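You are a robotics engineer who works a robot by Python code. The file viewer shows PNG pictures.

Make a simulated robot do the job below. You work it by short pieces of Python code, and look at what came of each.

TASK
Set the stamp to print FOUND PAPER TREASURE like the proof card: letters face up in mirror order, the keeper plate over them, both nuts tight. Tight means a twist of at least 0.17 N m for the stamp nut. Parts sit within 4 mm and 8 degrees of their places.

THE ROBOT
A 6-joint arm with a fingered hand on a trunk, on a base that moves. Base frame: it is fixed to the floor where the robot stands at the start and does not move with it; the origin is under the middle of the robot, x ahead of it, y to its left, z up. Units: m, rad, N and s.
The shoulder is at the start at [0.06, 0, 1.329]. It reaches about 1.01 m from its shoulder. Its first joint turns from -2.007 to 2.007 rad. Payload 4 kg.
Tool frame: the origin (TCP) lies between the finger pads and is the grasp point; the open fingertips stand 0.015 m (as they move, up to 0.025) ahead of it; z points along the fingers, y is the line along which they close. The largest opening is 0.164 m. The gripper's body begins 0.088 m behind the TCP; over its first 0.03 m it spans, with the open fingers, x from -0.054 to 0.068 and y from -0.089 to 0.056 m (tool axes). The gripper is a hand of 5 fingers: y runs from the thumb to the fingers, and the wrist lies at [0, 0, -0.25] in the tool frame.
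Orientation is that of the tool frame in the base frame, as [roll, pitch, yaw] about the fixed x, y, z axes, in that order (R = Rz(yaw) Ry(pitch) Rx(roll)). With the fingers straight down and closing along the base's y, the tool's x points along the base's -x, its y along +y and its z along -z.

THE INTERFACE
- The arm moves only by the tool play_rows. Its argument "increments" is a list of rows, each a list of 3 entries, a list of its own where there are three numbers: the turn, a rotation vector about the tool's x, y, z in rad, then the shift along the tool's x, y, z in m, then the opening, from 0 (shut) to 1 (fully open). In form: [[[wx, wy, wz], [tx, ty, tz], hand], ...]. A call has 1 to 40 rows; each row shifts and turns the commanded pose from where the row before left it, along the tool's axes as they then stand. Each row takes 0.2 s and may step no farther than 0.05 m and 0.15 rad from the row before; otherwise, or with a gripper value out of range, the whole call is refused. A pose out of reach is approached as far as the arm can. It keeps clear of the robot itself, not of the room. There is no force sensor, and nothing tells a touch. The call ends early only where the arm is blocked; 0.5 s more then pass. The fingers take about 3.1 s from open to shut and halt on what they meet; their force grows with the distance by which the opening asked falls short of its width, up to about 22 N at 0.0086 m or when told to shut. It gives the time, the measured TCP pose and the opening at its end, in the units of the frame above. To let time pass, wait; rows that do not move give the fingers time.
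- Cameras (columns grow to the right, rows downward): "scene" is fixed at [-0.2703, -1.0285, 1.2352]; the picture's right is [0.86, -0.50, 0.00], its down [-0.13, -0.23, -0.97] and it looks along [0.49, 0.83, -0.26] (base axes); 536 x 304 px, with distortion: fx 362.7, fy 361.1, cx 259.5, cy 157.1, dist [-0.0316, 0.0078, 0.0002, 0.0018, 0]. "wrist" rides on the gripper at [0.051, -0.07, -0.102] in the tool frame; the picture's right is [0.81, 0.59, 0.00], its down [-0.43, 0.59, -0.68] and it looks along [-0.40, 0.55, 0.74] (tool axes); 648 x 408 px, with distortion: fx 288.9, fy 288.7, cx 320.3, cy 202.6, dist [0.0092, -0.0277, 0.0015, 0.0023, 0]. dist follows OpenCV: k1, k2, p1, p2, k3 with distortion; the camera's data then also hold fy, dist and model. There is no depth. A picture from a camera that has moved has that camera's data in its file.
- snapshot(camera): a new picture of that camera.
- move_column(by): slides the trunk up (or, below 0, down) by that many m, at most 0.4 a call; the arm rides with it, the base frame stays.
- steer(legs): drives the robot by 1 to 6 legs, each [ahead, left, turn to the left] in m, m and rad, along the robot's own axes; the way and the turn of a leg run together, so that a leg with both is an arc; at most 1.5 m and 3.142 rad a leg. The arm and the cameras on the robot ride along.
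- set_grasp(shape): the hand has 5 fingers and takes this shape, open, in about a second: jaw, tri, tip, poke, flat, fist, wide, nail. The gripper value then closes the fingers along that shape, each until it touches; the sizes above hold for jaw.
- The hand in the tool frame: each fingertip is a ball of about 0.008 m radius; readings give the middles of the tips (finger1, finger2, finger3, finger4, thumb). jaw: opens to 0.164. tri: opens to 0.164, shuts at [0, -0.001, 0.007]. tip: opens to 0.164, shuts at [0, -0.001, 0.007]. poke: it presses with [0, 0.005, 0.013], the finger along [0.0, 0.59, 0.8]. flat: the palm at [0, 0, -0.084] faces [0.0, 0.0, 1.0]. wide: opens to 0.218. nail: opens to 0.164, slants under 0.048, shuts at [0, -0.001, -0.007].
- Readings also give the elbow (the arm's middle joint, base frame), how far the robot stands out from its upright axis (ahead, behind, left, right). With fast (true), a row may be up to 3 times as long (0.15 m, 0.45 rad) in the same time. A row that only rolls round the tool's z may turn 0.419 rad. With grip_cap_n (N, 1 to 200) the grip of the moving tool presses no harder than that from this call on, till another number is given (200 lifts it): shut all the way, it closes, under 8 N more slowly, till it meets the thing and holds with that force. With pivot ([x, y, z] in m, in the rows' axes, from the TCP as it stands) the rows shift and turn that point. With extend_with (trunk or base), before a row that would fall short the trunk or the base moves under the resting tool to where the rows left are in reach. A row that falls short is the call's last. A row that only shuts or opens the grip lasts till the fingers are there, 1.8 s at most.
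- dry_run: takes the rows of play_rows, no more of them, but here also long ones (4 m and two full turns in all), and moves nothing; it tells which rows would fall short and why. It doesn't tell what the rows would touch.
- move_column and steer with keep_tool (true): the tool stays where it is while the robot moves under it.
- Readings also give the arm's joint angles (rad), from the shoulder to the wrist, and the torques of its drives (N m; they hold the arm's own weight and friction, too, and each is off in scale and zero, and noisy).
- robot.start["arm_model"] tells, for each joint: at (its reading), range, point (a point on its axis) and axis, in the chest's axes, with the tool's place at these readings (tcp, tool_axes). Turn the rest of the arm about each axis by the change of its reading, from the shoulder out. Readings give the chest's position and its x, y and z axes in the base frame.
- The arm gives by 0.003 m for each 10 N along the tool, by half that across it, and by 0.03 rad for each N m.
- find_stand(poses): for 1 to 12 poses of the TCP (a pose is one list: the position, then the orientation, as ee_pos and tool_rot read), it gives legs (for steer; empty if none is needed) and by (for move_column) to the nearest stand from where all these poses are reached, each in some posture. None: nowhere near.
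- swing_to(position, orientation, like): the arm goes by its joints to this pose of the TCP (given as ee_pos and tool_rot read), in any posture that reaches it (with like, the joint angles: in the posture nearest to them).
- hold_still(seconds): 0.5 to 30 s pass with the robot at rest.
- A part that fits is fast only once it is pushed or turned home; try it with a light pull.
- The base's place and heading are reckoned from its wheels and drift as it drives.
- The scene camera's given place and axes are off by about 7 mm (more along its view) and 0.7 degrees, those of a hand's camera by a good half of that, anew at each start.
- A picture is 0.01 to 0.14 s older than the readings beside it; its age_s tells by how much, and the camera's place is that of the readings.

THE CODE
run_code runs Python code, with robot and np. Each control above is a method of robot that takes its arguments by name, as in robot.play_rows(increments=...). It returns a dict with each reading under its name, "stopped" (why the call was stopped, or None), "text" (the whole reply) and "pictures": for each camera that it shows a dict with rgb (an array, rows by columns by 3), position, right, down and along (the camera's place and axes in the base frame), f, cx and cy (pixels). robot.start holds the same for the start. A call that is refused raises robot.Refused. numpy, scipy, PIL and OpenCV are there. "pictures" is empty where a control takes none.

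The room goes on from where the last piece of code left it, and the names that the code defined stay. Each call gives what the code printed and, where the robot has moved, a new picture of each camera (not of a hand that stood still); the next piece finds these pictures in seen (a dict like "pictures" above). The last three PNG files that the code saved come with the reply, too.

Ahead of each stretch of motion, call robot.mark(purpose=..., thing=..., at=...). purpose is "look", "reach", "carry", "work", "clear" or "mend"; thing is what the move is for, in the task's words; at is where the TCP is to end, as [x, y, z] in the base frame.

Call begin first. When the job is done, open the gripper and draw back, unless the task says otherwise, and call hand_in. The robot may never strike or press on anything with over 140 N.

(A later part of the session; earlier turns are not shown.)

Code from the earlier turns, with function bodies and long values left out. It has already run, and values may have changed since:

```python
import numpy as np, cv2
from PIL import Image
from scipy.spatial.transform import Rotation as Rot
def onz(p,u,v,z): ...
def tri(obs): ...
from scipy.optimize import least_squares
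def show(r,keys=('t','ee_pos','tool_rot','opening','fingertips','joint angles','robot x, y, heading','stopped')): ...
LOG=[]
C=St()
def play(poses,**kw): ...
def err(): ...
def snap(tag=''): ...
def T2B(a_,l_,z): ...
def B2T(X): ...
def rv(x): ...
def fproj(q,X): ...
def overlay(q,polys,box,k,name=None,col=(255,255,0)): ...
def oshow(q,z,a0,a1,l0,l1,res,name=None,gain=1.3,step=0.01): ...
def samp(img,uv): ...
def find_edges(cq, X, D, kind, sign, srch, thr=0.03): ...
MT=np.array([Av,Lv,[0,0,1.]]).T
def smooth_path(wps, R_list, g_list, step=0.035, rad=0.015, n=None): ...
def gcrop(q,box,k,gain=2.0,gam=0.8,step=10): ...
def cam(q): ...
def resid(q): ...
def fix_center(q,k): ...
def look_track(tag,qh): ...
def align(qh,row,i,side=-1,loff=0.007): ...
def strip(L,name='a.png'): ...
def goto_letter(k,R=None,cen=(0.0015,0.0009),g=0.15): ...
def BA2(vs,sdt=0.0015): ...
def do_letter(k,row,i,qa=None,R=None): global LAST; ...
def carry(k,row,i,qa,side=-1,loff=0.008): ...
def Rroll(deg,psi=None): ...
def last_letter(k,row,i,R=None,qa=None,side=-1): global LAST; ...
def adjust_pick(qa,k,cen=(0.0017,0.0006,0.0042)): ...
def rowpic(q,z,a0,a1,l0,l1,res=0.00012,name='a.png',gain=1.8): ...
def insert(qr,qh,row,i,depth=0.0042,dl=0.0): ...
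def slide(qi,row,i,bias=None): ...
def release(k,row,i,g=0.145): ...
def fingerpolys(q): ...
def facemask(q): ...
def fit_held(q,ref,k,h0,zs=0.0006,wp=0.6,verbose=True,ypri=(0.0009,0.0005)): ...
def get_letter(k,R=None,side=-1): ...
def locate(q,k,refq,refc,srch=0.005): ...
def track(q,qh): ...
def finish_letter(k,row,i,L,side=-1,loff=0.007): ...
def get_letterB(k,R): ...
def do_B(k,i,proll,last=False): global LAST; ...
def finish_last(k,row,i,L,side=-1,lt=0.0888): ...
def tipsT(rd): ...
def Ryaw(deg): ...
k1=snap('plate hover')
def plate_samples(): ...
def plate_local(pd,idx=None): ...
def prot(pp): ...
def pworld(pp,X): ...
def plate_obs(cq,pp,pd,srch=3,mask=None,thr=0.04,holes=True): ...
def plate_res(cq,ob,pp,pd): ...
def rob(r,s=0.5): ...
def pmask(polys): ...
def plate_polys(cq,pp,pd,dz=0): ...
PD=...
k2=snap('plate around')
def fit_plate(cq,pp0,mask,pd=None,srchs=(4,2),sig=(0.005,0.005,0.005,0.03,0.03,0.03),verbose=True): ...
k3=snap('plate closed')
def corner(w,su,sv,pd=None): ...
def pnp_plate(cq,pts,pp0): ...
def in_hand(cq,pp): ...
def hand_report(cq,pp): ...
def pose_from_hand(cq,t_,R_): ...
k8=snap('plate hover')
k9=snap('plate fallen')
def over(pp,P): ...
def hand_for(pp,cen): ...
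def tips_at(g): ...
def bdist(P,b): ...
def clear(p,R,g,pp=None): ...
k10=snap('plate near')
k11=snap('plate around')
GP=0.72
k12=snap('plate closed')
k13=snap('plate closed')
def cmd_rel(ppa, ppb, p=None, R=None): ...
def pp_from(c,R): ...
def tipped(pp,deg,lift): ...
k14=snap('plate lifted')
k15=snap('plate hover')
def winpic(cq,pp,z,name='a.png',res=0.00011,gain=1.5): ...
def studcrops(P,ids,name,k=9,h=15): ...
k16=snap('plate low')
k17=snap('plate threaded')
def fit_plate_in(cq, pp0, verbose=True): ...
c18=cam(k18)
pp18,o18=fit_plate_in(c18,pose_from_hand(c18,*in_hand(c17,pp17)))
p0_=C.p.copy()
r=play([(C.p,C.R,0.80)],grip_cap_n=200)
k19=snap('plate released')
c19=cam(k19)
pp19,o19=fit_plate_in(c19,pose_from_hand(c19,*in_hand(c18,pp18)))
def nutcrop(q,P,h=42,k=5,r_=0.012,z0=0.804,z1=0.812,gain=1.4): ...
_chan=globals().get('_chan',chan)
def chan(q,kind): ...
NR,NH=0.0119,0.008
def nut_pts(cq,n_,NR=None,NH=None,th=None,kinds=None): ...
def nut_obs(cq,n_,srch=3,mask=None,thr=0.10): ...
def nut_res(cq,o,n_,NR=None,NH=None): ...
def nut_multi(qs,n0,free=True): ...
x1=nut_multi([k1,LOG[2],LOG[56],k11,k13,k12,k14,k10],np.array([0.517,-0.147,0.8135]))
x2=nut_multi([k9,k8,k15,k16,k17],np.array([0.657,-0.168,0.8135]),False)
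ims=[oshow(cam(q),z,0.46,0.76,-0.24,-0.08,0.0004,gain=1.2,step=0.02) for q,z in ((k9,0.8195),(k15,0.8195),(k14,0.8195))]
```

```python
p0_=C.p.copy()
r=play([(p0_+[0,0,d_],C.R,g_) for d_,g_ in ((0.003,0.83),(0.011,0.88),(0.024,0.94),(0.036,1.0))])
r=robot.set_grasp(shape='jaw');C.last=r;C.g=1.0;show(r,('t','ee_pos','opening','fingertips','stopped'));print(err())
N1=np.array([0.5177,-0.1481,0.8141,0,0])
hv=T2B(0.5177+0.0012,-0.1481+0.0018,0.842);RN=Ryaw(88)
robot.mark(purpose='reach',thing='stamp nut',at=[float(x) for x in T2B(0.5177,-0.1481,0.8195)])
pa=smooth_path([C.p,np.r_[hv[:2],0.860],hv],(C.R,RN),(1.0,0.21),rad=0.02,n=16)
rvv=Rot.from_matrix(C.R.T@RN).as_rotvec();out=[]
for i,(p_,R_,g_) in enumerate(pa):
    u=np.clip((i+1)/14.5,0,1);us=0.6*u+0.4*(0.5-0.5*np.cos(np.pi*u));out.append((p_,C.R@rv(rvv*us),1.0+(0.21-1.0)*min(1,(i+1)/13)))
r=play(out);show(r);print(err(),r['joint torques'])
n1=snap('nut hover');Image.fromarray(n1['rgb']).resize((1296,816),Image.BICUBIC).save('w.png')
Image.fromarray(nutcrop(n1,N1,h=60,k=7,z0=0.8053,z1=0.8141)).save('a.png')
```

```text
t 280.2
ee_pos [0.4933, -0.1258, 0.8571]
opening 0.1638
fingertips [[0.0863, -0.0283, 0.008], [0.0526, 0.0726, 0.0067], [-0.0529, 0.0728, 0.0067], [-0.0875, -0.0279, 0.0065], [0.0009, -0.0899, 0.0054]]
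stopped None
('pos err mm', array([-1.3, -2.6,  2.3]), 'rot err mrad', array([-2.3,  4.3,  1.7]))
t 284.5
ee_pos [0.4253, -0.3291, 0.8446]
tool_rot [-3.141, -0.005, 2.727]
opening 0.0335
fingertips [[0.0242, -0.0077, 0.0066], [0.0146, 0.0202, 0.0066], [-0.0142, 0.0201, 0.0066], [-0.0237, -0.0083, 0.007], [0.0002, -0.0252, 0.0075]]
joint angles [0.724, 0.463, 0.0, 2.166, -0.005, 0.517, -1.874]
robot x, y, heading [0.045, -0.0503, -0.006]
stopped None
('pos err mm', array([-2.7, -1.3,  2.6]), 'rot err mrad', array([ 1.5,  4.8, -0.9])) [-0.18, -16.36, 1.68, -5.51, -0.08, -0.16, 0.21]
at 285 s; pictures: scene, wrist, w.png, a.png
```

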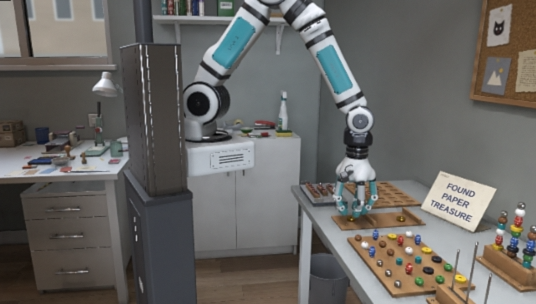

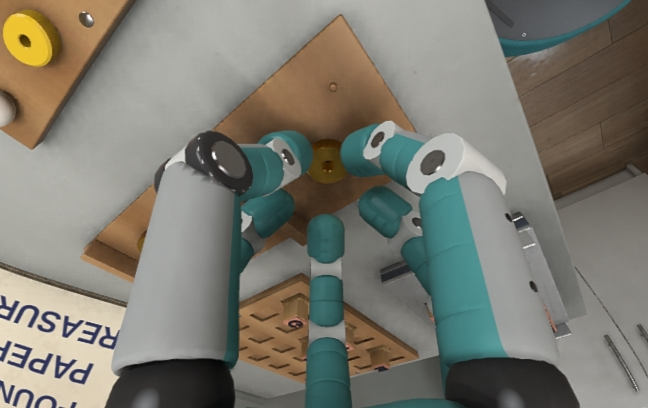

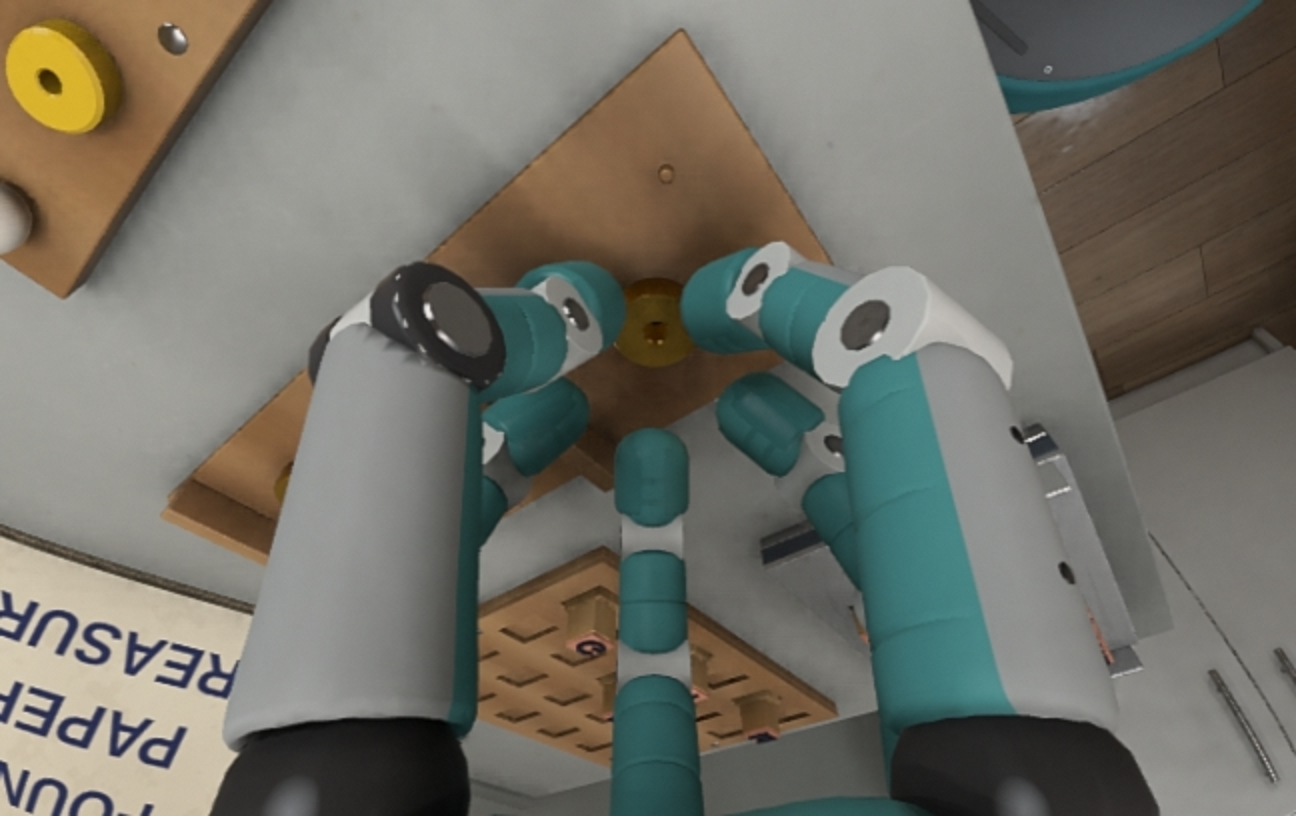

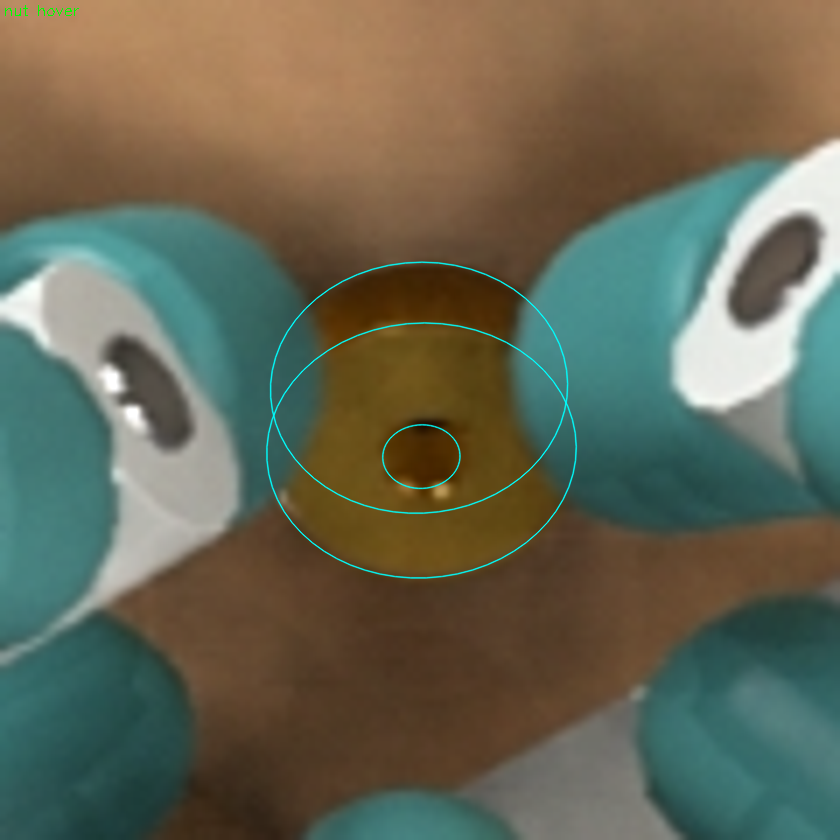

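```python
tg=T2B(0.5177+0.0014,-0.1484+0.0016,0.8190)
r=play([(tg+[0,0,h],C.R,0.21) for h in (0.015,0.007,0.002,0.0)]);show(r,('t','opening','fingertips'));print(err(),r['joint torques'])
n2=snap('nut around');c=cam(n2);print(B2T(c['tp']))
def nut_fit(cq,n0,sig=(0.003,0.003,0.003,1e-4,1e-4),srchs=(5,2),verbose=True):
    n_=n0.copy()
    for srch in srchs:
        o=nut_obs(cq,n_,srch);so=least_squares(lambda x:np.r_[rob(nut_res(cq,o,x)),(x-n0)/sig],n_,x_scale=1e-3);n_=so.x
    t=cq['tR'].T@(MT@n_[:3]-cq['tp'])
    if verbose: print('nut',n_[:3].round(4),'tilt',np.degrees(n_[3:]).round(1),'top in tool',(t*1000).round(1),'n',len(o['th']),'med',np.median(np.abs(nut_res(cq,o,n_))).round(2))
    return n_
NR,NH=0.0118,0.0087
nn=nut_fit(c,N1)
Image.fromarray(nutcrop(n2,nn,h=60,k=7,z0=nn[2]-NH,z1=nn[2])).save('a.png')
```

```text
t 285.6
opening 0.0335
fingertips [[0.0242, -0.0077, 0.0066], [0.0146, 0.0202, 0.0066], [-0.0142, 0.0201, 0.0066], [-0.0237, -0.0083, 0.007], [0.0002, -0.0252, 0.0075]]
('pos err mm', array([-1.1, -0.5,  4.7]), 'rot err mrad', array([ 1.5,  4.8, -0.9])) [-0.23, -16.23, 1.76, -5.58, -0.02, -0.15, 0.19]
[ 0.5184 -0.1479  0.8232]
nut [ 0.5196 -0.1456  0.8114] tilt [ 0. -0.] top in tool [-1.2  2.3 11.9] n 24 med 0.18
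at 286 s; pictures: scene, wrist, a.png
```

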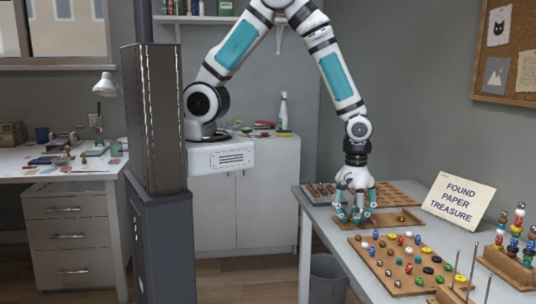

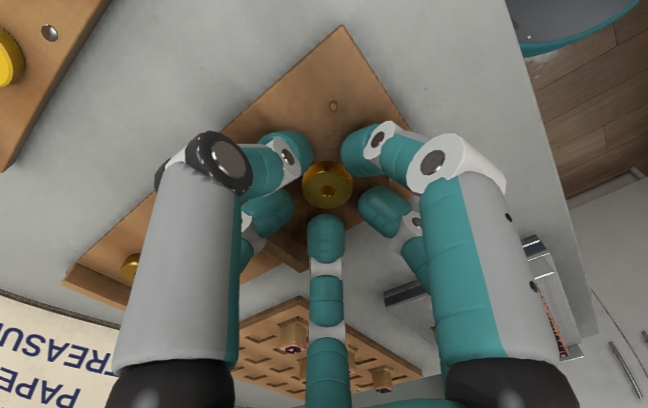

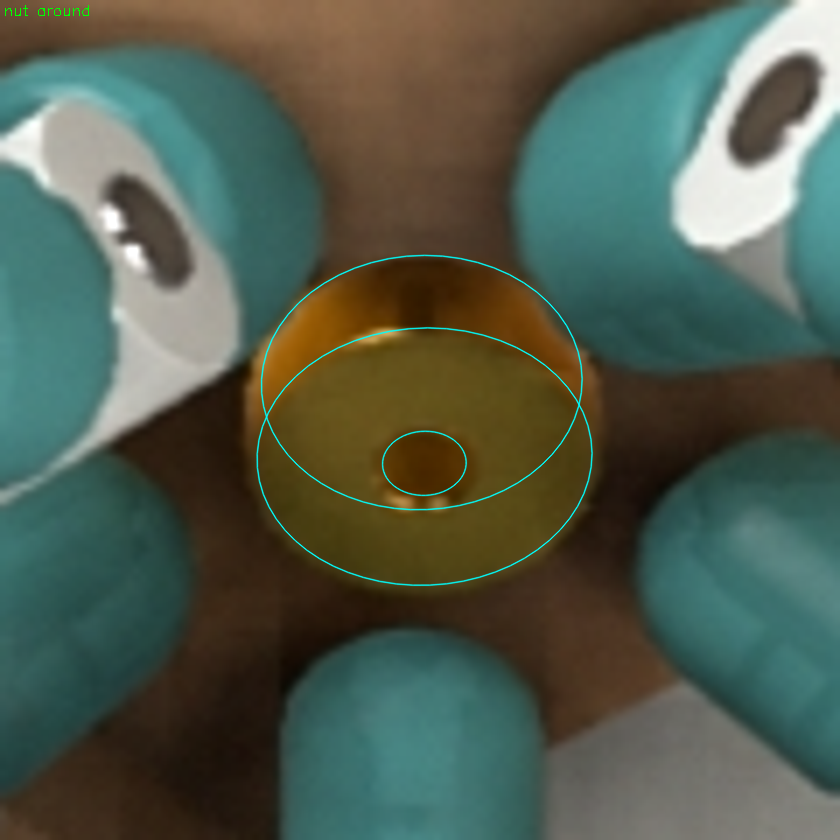

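```python
Image.fromarray(np.hstack([gcrop(n1,(300,135,356,195),12,gain=2.2,step=5),gcrop(n2,(300,155,356,215),12,gain=2.2,step=5)])).save('a.png')
for q,uv in ((n1,(327.6,165.3)),(n2,(327.6,190.7))):
    c=cam(q)
    for z in (0.812,0.814,0.816):
        X=onz(c,*uv,z);print(q['tag'],z,B2T(X).round(4),(c['tR'].T@(X-c['tp'])*1000).round(1))
print(tri([(cam(n1),327.6,165.3),(cam(n2),327.6,190.7),(cam(k1),524,16.5)]),B2T(tri([(cam(n1),327.6,165.3),(cam(n2),327.6,190.7),(cam(k1),524,16.5)])[0]))
print(C.last['text'])
```

```text
nut hover 0.812 [ 0.518  -0.1468  0.812 ] [-0.2  2.1 31.9]
nut hover 0.814 [ 0.5172 -0.148   0.814 ] [ 0.6  0.9 29.9]
nut hover 0.816 [ 0.5164 -0.1492  0.816 ] [ 1.4 -0.3 27.9]
nut around 0.812 [ 0.5195 -0.1454  0.812 ] [-1.   2.5 11.2]
nut around 0.814 [ 0.5185 -0.1468  0.814 ] [-0.1  1.1  9.2]
nut around 0.816 [ 0.5175 -0.1481  0.816 ] [ 0.8 -0.3  7.2]
(array([ 0.4263, -0.3288,  0.8144]), [0.0006, 0.0009, 0.0005]) [ 0.5177 -0.1479  0.8144]
t: 285.6
ee_pos: [0.4269, -0.3288, 0.8237]
tool_rot: [-3.141, -0.005, 2.727]
opening: 0.0335
shape: jaw
fingertips: [[0.0242, -0.0077, 0.0066], [0.0146, 0.0202, 0.0066], [-0.0142, 0.0201, 0.0066], [-0.0237, -0.0083, 0.007], [0.0002, -0.0252, 0.0075]]
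joint angles: [0.724, 0.517, 0.0, 2.162, -0.005, 0.468, -1.873]
joint torques: [-0.23, -16.23, 1.76, -5.58, -0.02, -0.15, 0.19]
elbow: [0.2654, -0.1835, 1.4154]
joints allow a turn about the tool's z of: [4.887, -1.047]
trunk travel left (down, up): [-0.657, 0.333]
robot x, y, heading: [0.045, -0.0503, -0.006]
stands out: [0.44, 0.344, 0.312, 0.348]
chest position: [0.05, -0.0487, 1.1283]
chest axes: [[1.0, -0.0001, -0.001], [0.0001, 1.0, 0.0004], [0.001, -0.0004, 1.0]]
at 286 s; pictures: a.png
```

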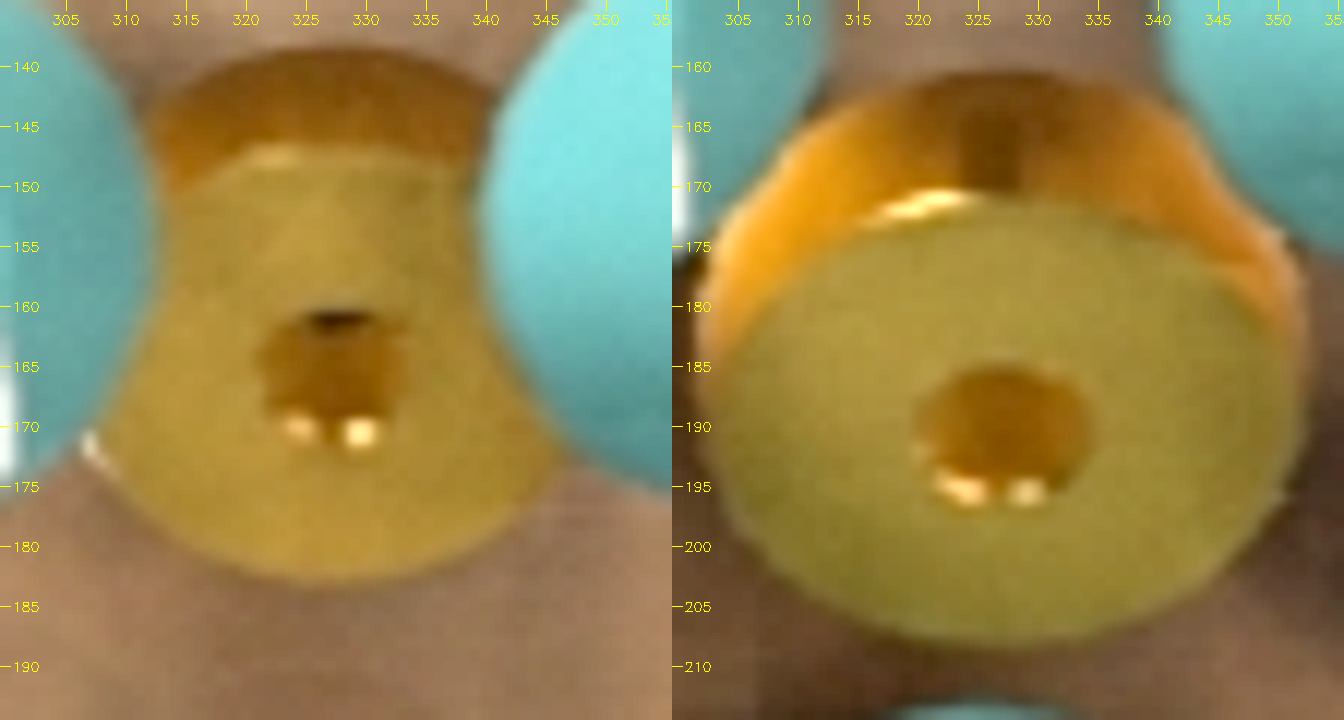

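```python
tg=C.p+C.R@np.array([0,0.0006,0.0036])
r=play([(tg+[0,0,0.001],C.R,0.19),(tg,C.R,0.19)]);show(r,('t','opening','fingertips'));print(err(),r['joint torques'])
n3=snap('nut around');print(B2T(cam(n3)['tp']))
Image.fromarray(gcrop(n3,(280,140,376,240),8,gain=2.0,step=5)).save('a.png')
```

```text
t 286.4
opening 0.0314
fingertips [[0.0222, -0.0066, 0.0062], [0.0133, 0.0191, 0.0062], [-0.0129, 0.018, 0.006], [-0.0222, -0.0078, 0.0057], [0.0005, -0.0223, 0.0055]]
('pos err mm', array([-2.1, -0.7,  5.9]), 'rot err mrad', array([ 0.7,  3. , -0.9])) [0.02, -14.66, 1.8, -3.95, -0.14, 0.04, 0.21]
[ 0.518  -0.148   0.8208]
at 286 s; pictures: scene, wrist, a.png
```

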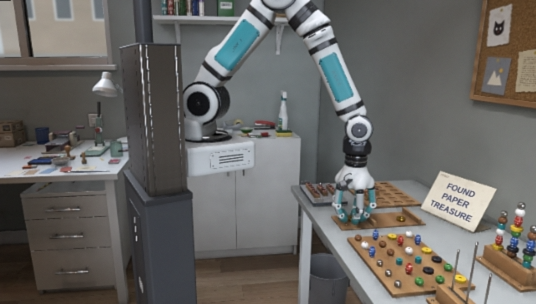

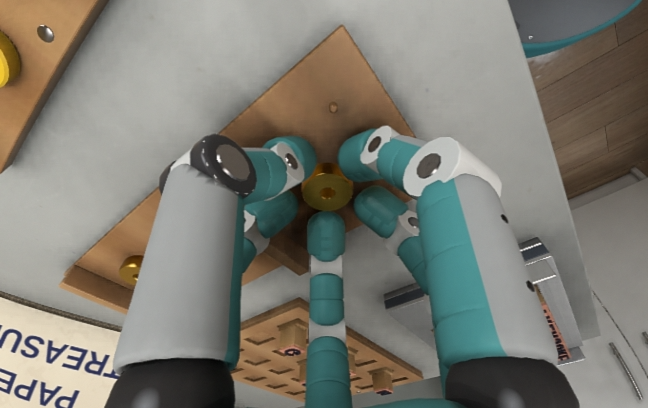

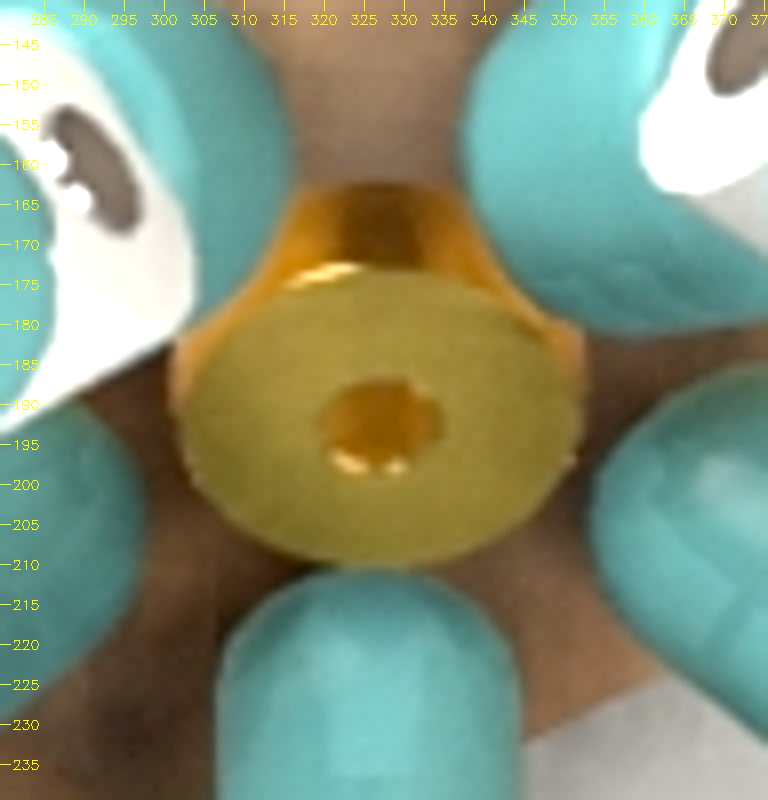

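```python
GN=0.09
r=play([(C.p,C.R,GN)],grip_cap_n=5);show(r,('t','opening','fingertips'));print(err(),r['joint torques'])
n4=snap('nut closed');print(B2T(cam(n4)['tp']))
robot.mark(purpose='carry',thing='stamp nut',at=[float(x) for x in T2B(0.515,-0.0158,0.834)])
r=play([(C.p+[0,0,0.003],C.R,GN),(C.p+[0,0,0.008],C.R,GN),(C.p+[0,0,0.012],C.R,GN)]);show(r,('t','opening','fingertips'));print(err(),r['joint torques'])
n5=snap('nut lifted');print(B2T(cam(n5)['tp']))
Image.fromarray(np.hstack([gcrop(q,(285,140,370,240),8,gain=2.0,step=5) for q in (n4,n5)])).save('a.png')
```

```text
t 287.1
opening 0.0184
fingertips [[0.0179, -0.0059, 0.0073], [0.0112, 0.0161, 0.0072], [-0.0108, 0.0156, 0.0066], [-0.0172, -0.0049, 0.0075], [0.0005, -0.0187, 0.0067]]
('pos err mm', array([-3.6, -0.6,  6.8]), 'rot err mrad', array([ 0.7,  3. , -0.9])) [0.23, -13.43, 1.8, -3.92, 0.12, -0.19, 0.12]
[ 0.5168 -0.1486  0.8217]
t 288.2
opening 0.0231
fingertips [[0.0172, -0.006, 0.006], [0.0114, 0.0154, 0.0064], [-0.0109, 0.0148, 0.0066], [-0.0162, -0.0053, 0.0044], [0.0002, -0.0182, 0.0056]]
('pos err mm', array([-3.1, -1.1,  2.5]), 'rot err mrad', array([ 1. ,  6.1, -0.9])) [0.37, -16.78, 1.8, -5.71, 0.03, 0.0, 0.12]
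[ 0.517  -0.1483  0.8296]
at 288 s; pictures: scene, wrist, a.png
```

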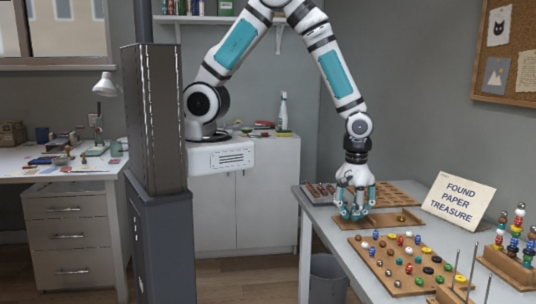

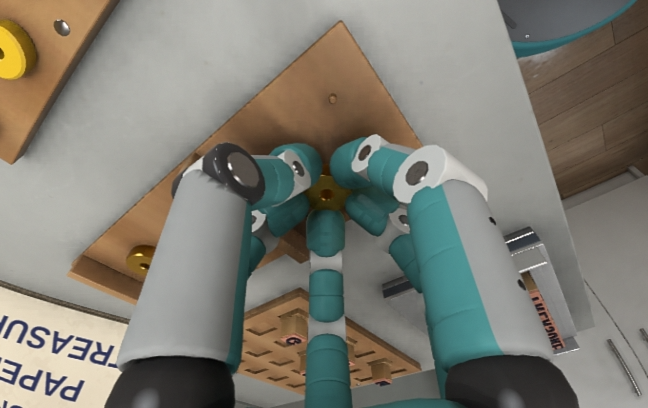

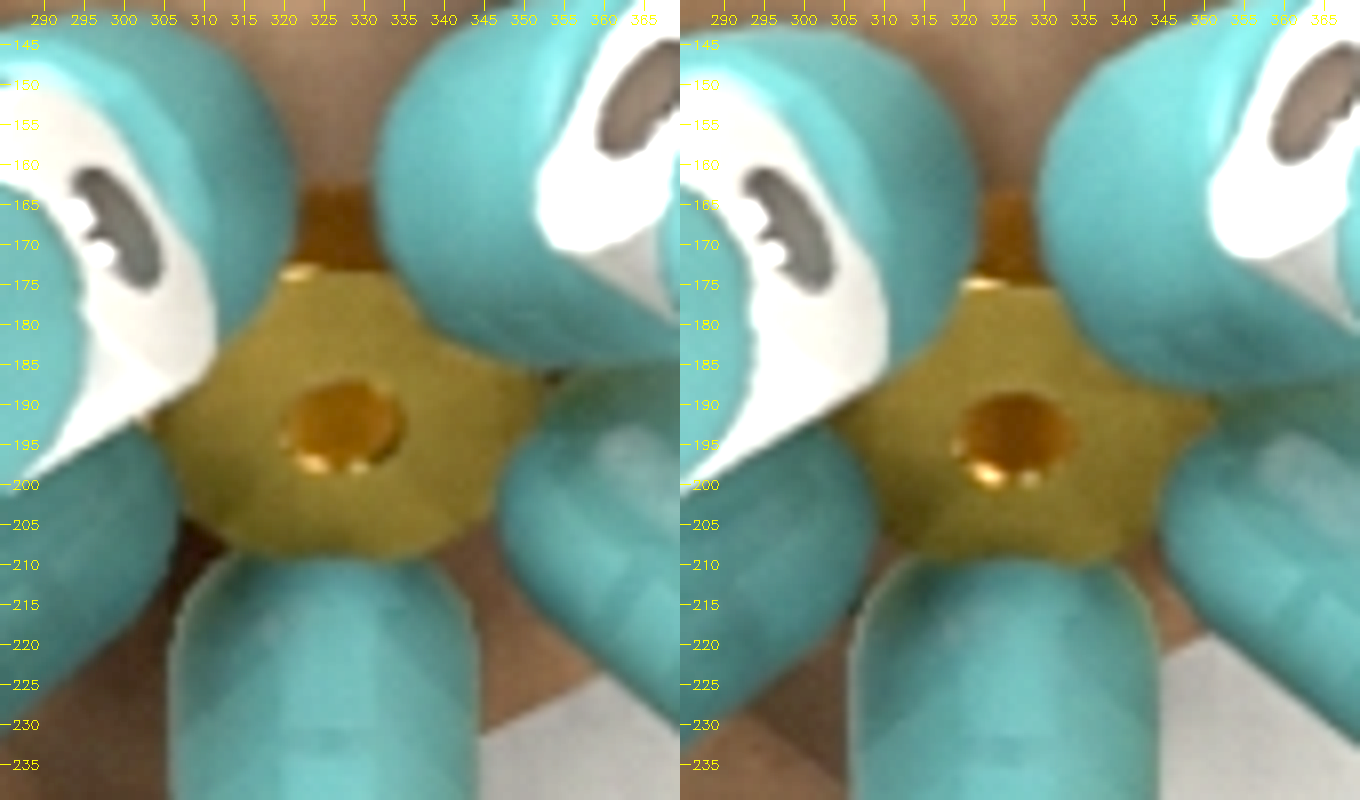

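```python
r=play([(C.p+[0,0,0.0005*i],C.R,GN) for i in range(1,6)],grip_cap_n=3);show(r,('t','opening','fingertips'));print(err(),r['joint torques'])
n6=snap('nut lifted');print(B2T(cam(n6)['tp']))
Image.fromarray(np.hstack([gcrop(q,(285,140,370,240),8,gain=2.0,step=5) for q in (n5,n6)])).save('a.png')
```

```text
t 289.4
opening 0.0226
fingertips [[0.0172, -0.006, 0.006], [0.0114, 0.0154, 0.0064], [-0.0109, 0.0148, 0.0066], [-0.0166, -0.0054, 0.0054], [0.0002, -0.0182, 0.0056]]
('pos err mm', array([-1.7, -1.2,  1.9]), 'rot err mrad', array([ 1.4,  7. , -0.9])) [-0.13, -16.51, 1.77, -5.43, -0.02, -0.02, 0.2]
[ 0.5188 -0.1487  0.8317]
at 289 s; pictures: scene, wrist, a.png
```

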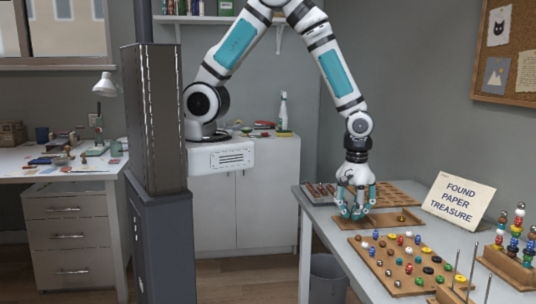

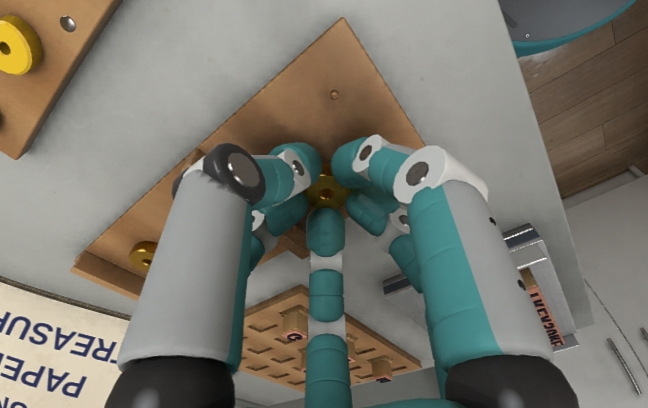

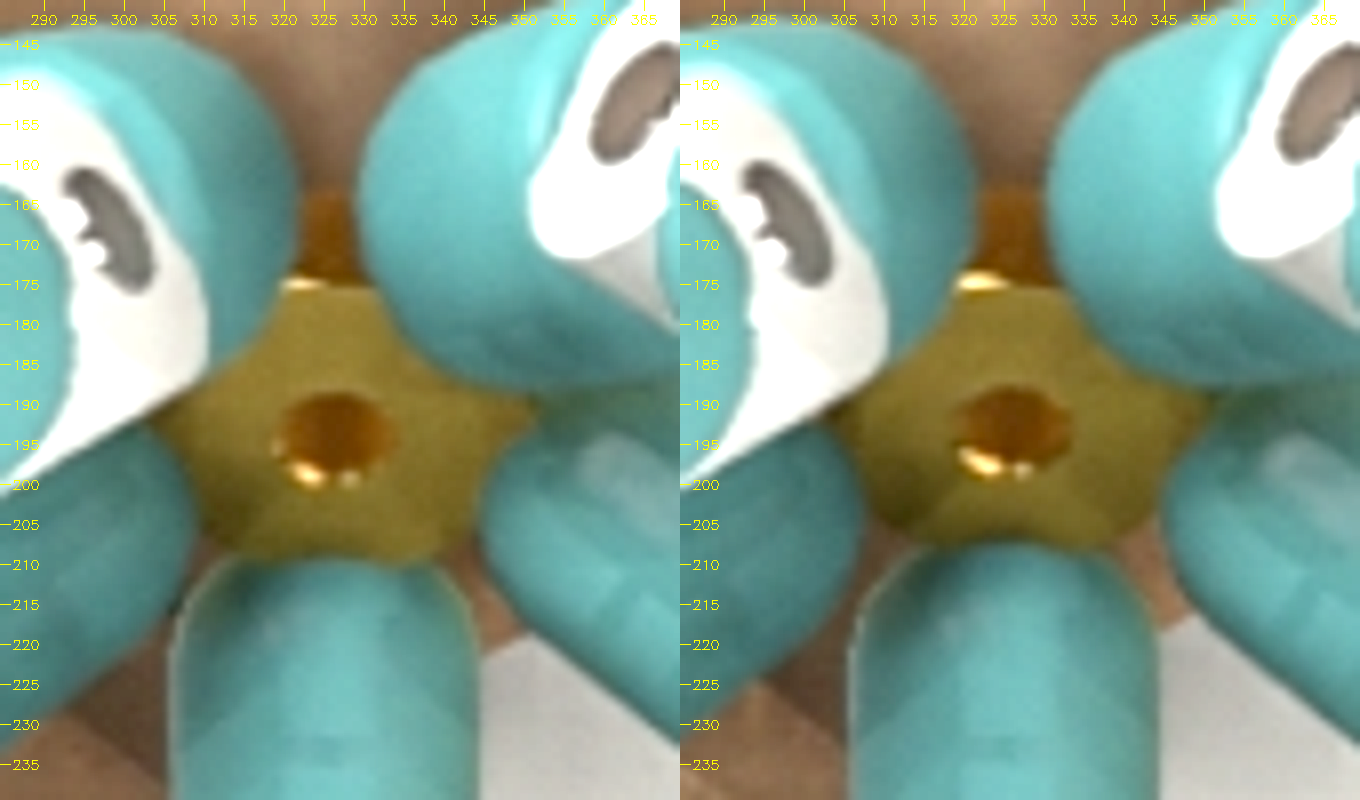

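```python
robot.mark(purpose='mend',thing='stamp nut',at=[float(x) for x in T2B(0.518,-0.148,0.819)])
p0_=C.p.copy()
r=play([(p0_-[0,0,d_],C.R,GN) for d_ in (0.005,0.010,0.014,0.017,0.0195,0.0195)]);show(r,('t','opening','fingertips'));print(err(),r['joint torques'])
n7=snap('nut pressed');c=cam(n7);print(B2T(c['tp']),'tip z',(B2T(c['tp'])[2]-np.array(r['fingertips'])[:,2]).round(4))
Image.fromarray(np.hstack([gcrop(q,(285,140,370,240),8,gain=2.0,step=5) for q in (n4,n7)])).save('a.png')
```

```text
t 290.8
opening 0.0231
fingertips [[0.0168, -0.0042, 0.0064], [0.0114, 0.0154, 0.0064], [-0.0109, 0.0148, 0.0066], [-0.0173, -0.0056, 0.0054], [0.0002, -0.0182, 0.0056]]
('pos err mm', array([-1.8, -0.7,  9.8]), 'rot err mrad', array([-4.2,  1.8,  4.1])) [-0.19, -7.7, 1.66, -1.61, -0.09, -0.53, 0.19]
[ 0.5186 -0.148   0.8198] tip z [0.8134 0.8134 0.8132 0.8144 0.8142]
at 291 s; pictures: scene, wrist, a.png
```

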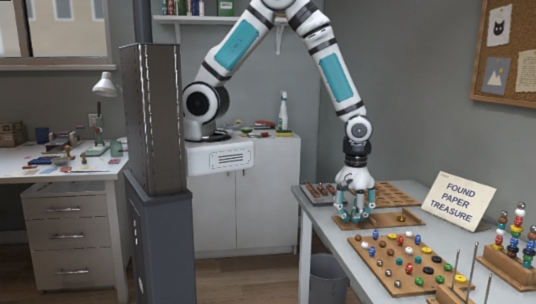

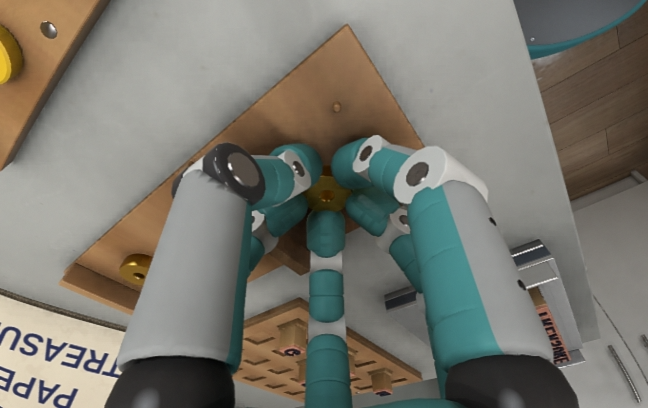

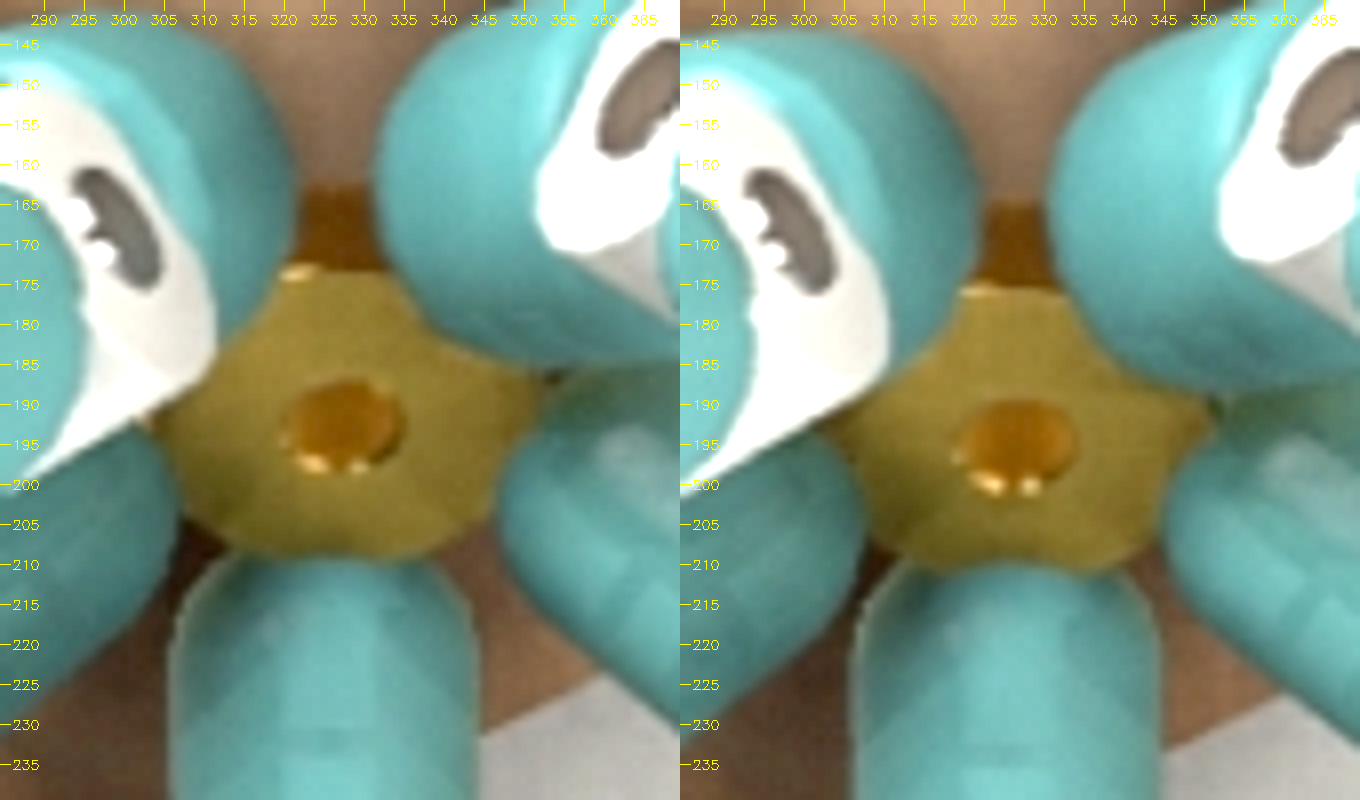

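```python
SR=np.array([0.515,-0.0158]);SL=np.array([0.515,0.1332])
hv=T2B(SR[0]+0.0017,SR[1]+0.002,0.8395);RS=Ryaw(146)
robot.mark(purpose='carry',thing='stamp nut',at=[float(x) for x in T2B(*SR,0.834)])
p0_=C.p.copy();a_=p0_+[0,0,0.024]
path=[(p0_+[0,0,0.009],C.R,GN),(p0_+[0,0,0.020],C.R,GN)]
top=np.r_[p0_[:2],0.843];rvv=Rot.from_matrix(C.R.T@RS).as_rotvec()
for i,(u,z) in enumerate(zip((0.05,0.19,0.38,0.60,0.80,0.94,1.0),(0.838,0.843,0.844,0.844,0.843,0.8415,0.8395))):
    p_=top+(hv-top)*u;p_[2]=z;path.append((p_,C.R@rv(rvv*(i+1)/7),GN))
r=play(path,grip_cap_n=3);show(r,('t','opening','fingertips','joint angles'));print(err(),r['joint torques'])
n8=snap('nut over stud');c=cam(n8);print(B2T(c['tp']))
Image.fromarray(np.hstack([gcrop(q,(285,140,370,240),8,gain=2.0,step=5) for q in (n7,n8)])).save('a.png')
PF=np.array([0.4972,0.0587,0.8145,0,0,0.0])
overlay(n8,plate_polys(c,PF,PD),(0,0,648,408),2,'b.png',col=(255,0,0));
```

```text
t 293.2
opening 0.0214
fingertips [[0.0148, -0.0044, 0.0057], [0.0093, 0.0128, 0.006], [-0.0099, 0.0137, 0.0064], [-0.0155, -0.005, 0.0043], [-0.0001, -0.0172, 0.006]]
joint angles [0.405, 0.422, 0.0, 2.253, -0.01, 0.468, -2.569]
('pos err mm', array([-3. , -1.5,  1. ]), 'rot err mrad', array([-5.8,  2.1,  3. ])) [0.52, -14.93, 1.77, -5.24, 0.1, -0.16, 0.13]
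[ 0.5158 -0.0166  0.8412]
at 293 s; pictures: scene, wrist, a.png, b.png
```

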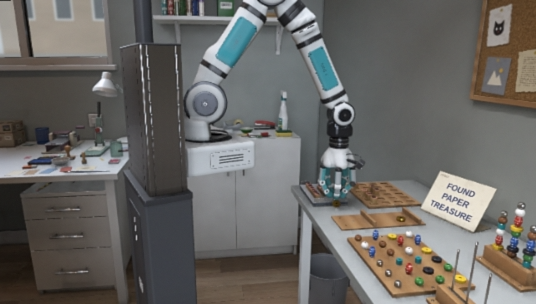

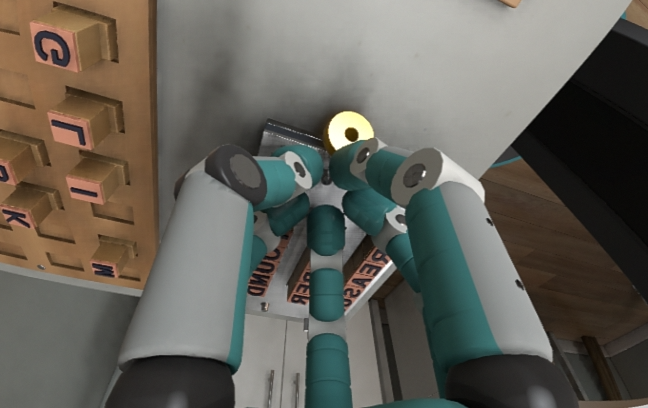

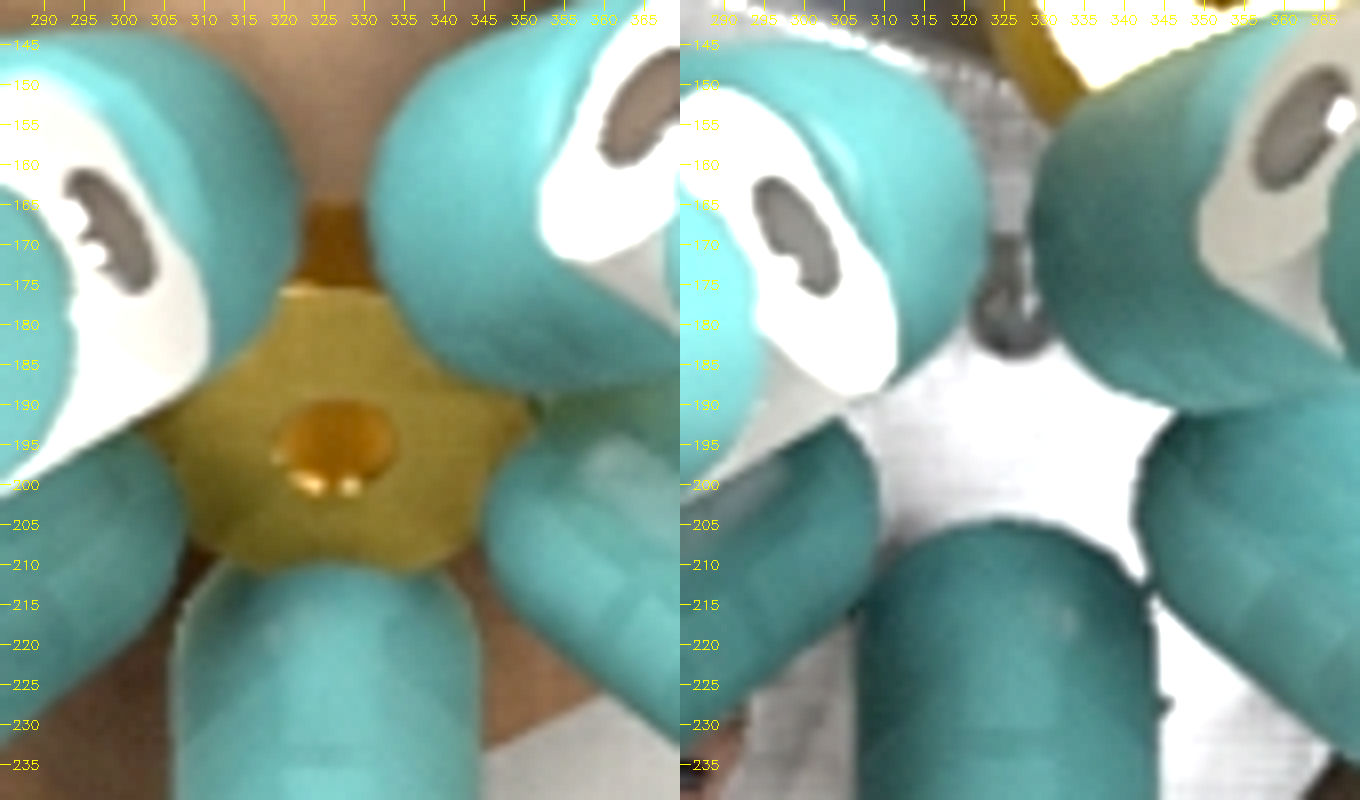

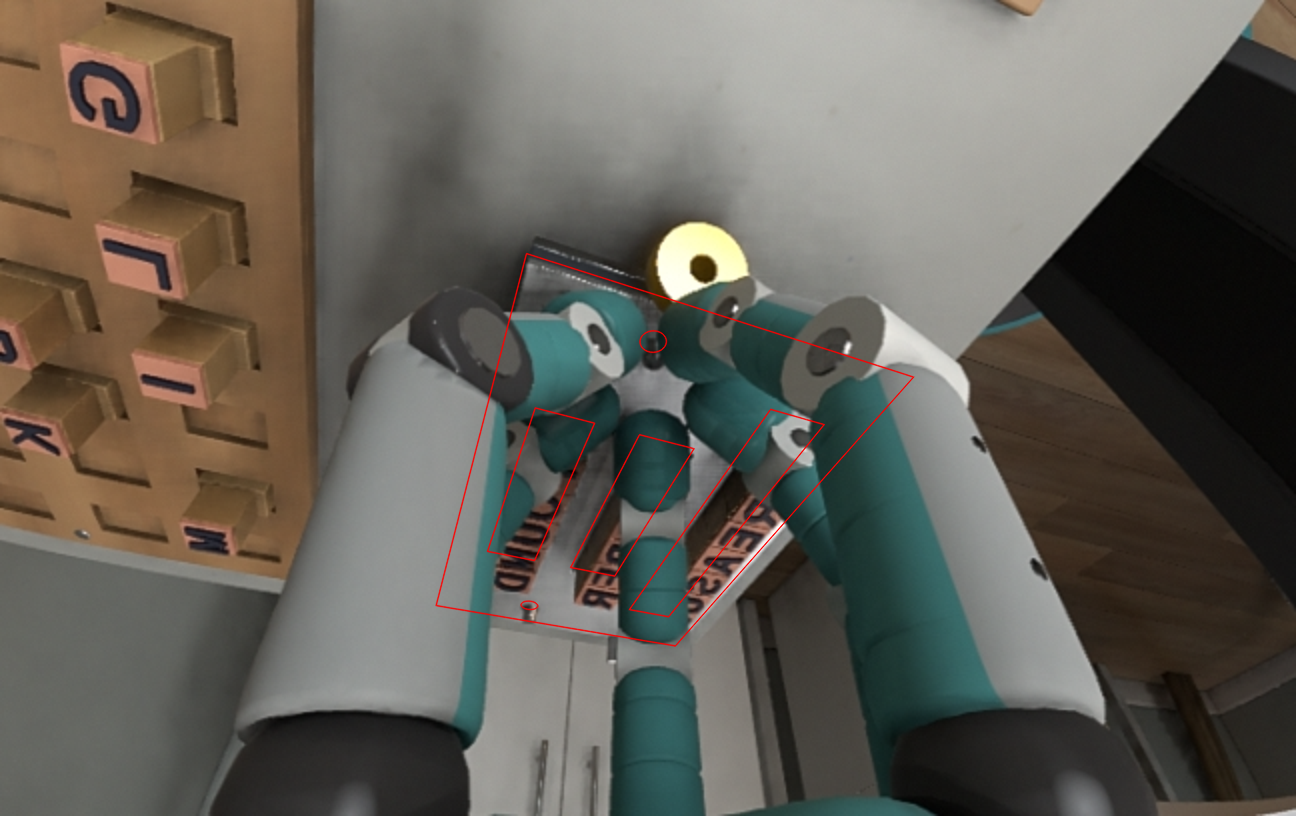

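```python
n9=snap('nut on table');c=cam(n9)
Image.fromarray(gcrop(n9,(250,95,400,200),9,gain=1.2,gam=0.8,step=10)).save('a.png')
for z in (0.807,0.8085,0.810): print(z,B2T(onz(c,351.3,134.0,z)).round(4))
for u,v,z in [(268,118.5,0.80),(322,135,0.80),(263,131,0.8145),(320,149,0.8145),(326.5,178.5,0.820),(156.5,100,0.80),(150,100,0.8105)]: print(B2T(onz(c,u,v,z)).round(4))
oshow(c,0.8085,0.44,0.66,-0.13,0.02,0.0002,'b.png',gain=1.2);
s=robot.snapshot(camera='scene')['pictures']['scene']
Image.fromarray(gcrop(s,(295,160,395,230),13,gain=1.2,gam=0.9)).save('c.png')
```

```text
0.807 [ 0.5092 -0.0365  0.807 ]
0.8085 [ 0.5096 -0.0372  0.8085]
0.81 [ 0.5101 -0.0379  0.81  ]
[ 0.5516 -0.0265  0.8   ]
[ 0.5217 -0.0271  0.8   ]
[ 0.5522 -0.0269  0.8145]
[ 0.5229 -0.0269  0.8145]
[ 0.5146 -0.0144  0.82  ]
[ 0.6063 -0.0172  0.8   ]
[ 0.605  -0.0224  0.8105]
at 293 s; pictures: a.png, b.png, c.png
```

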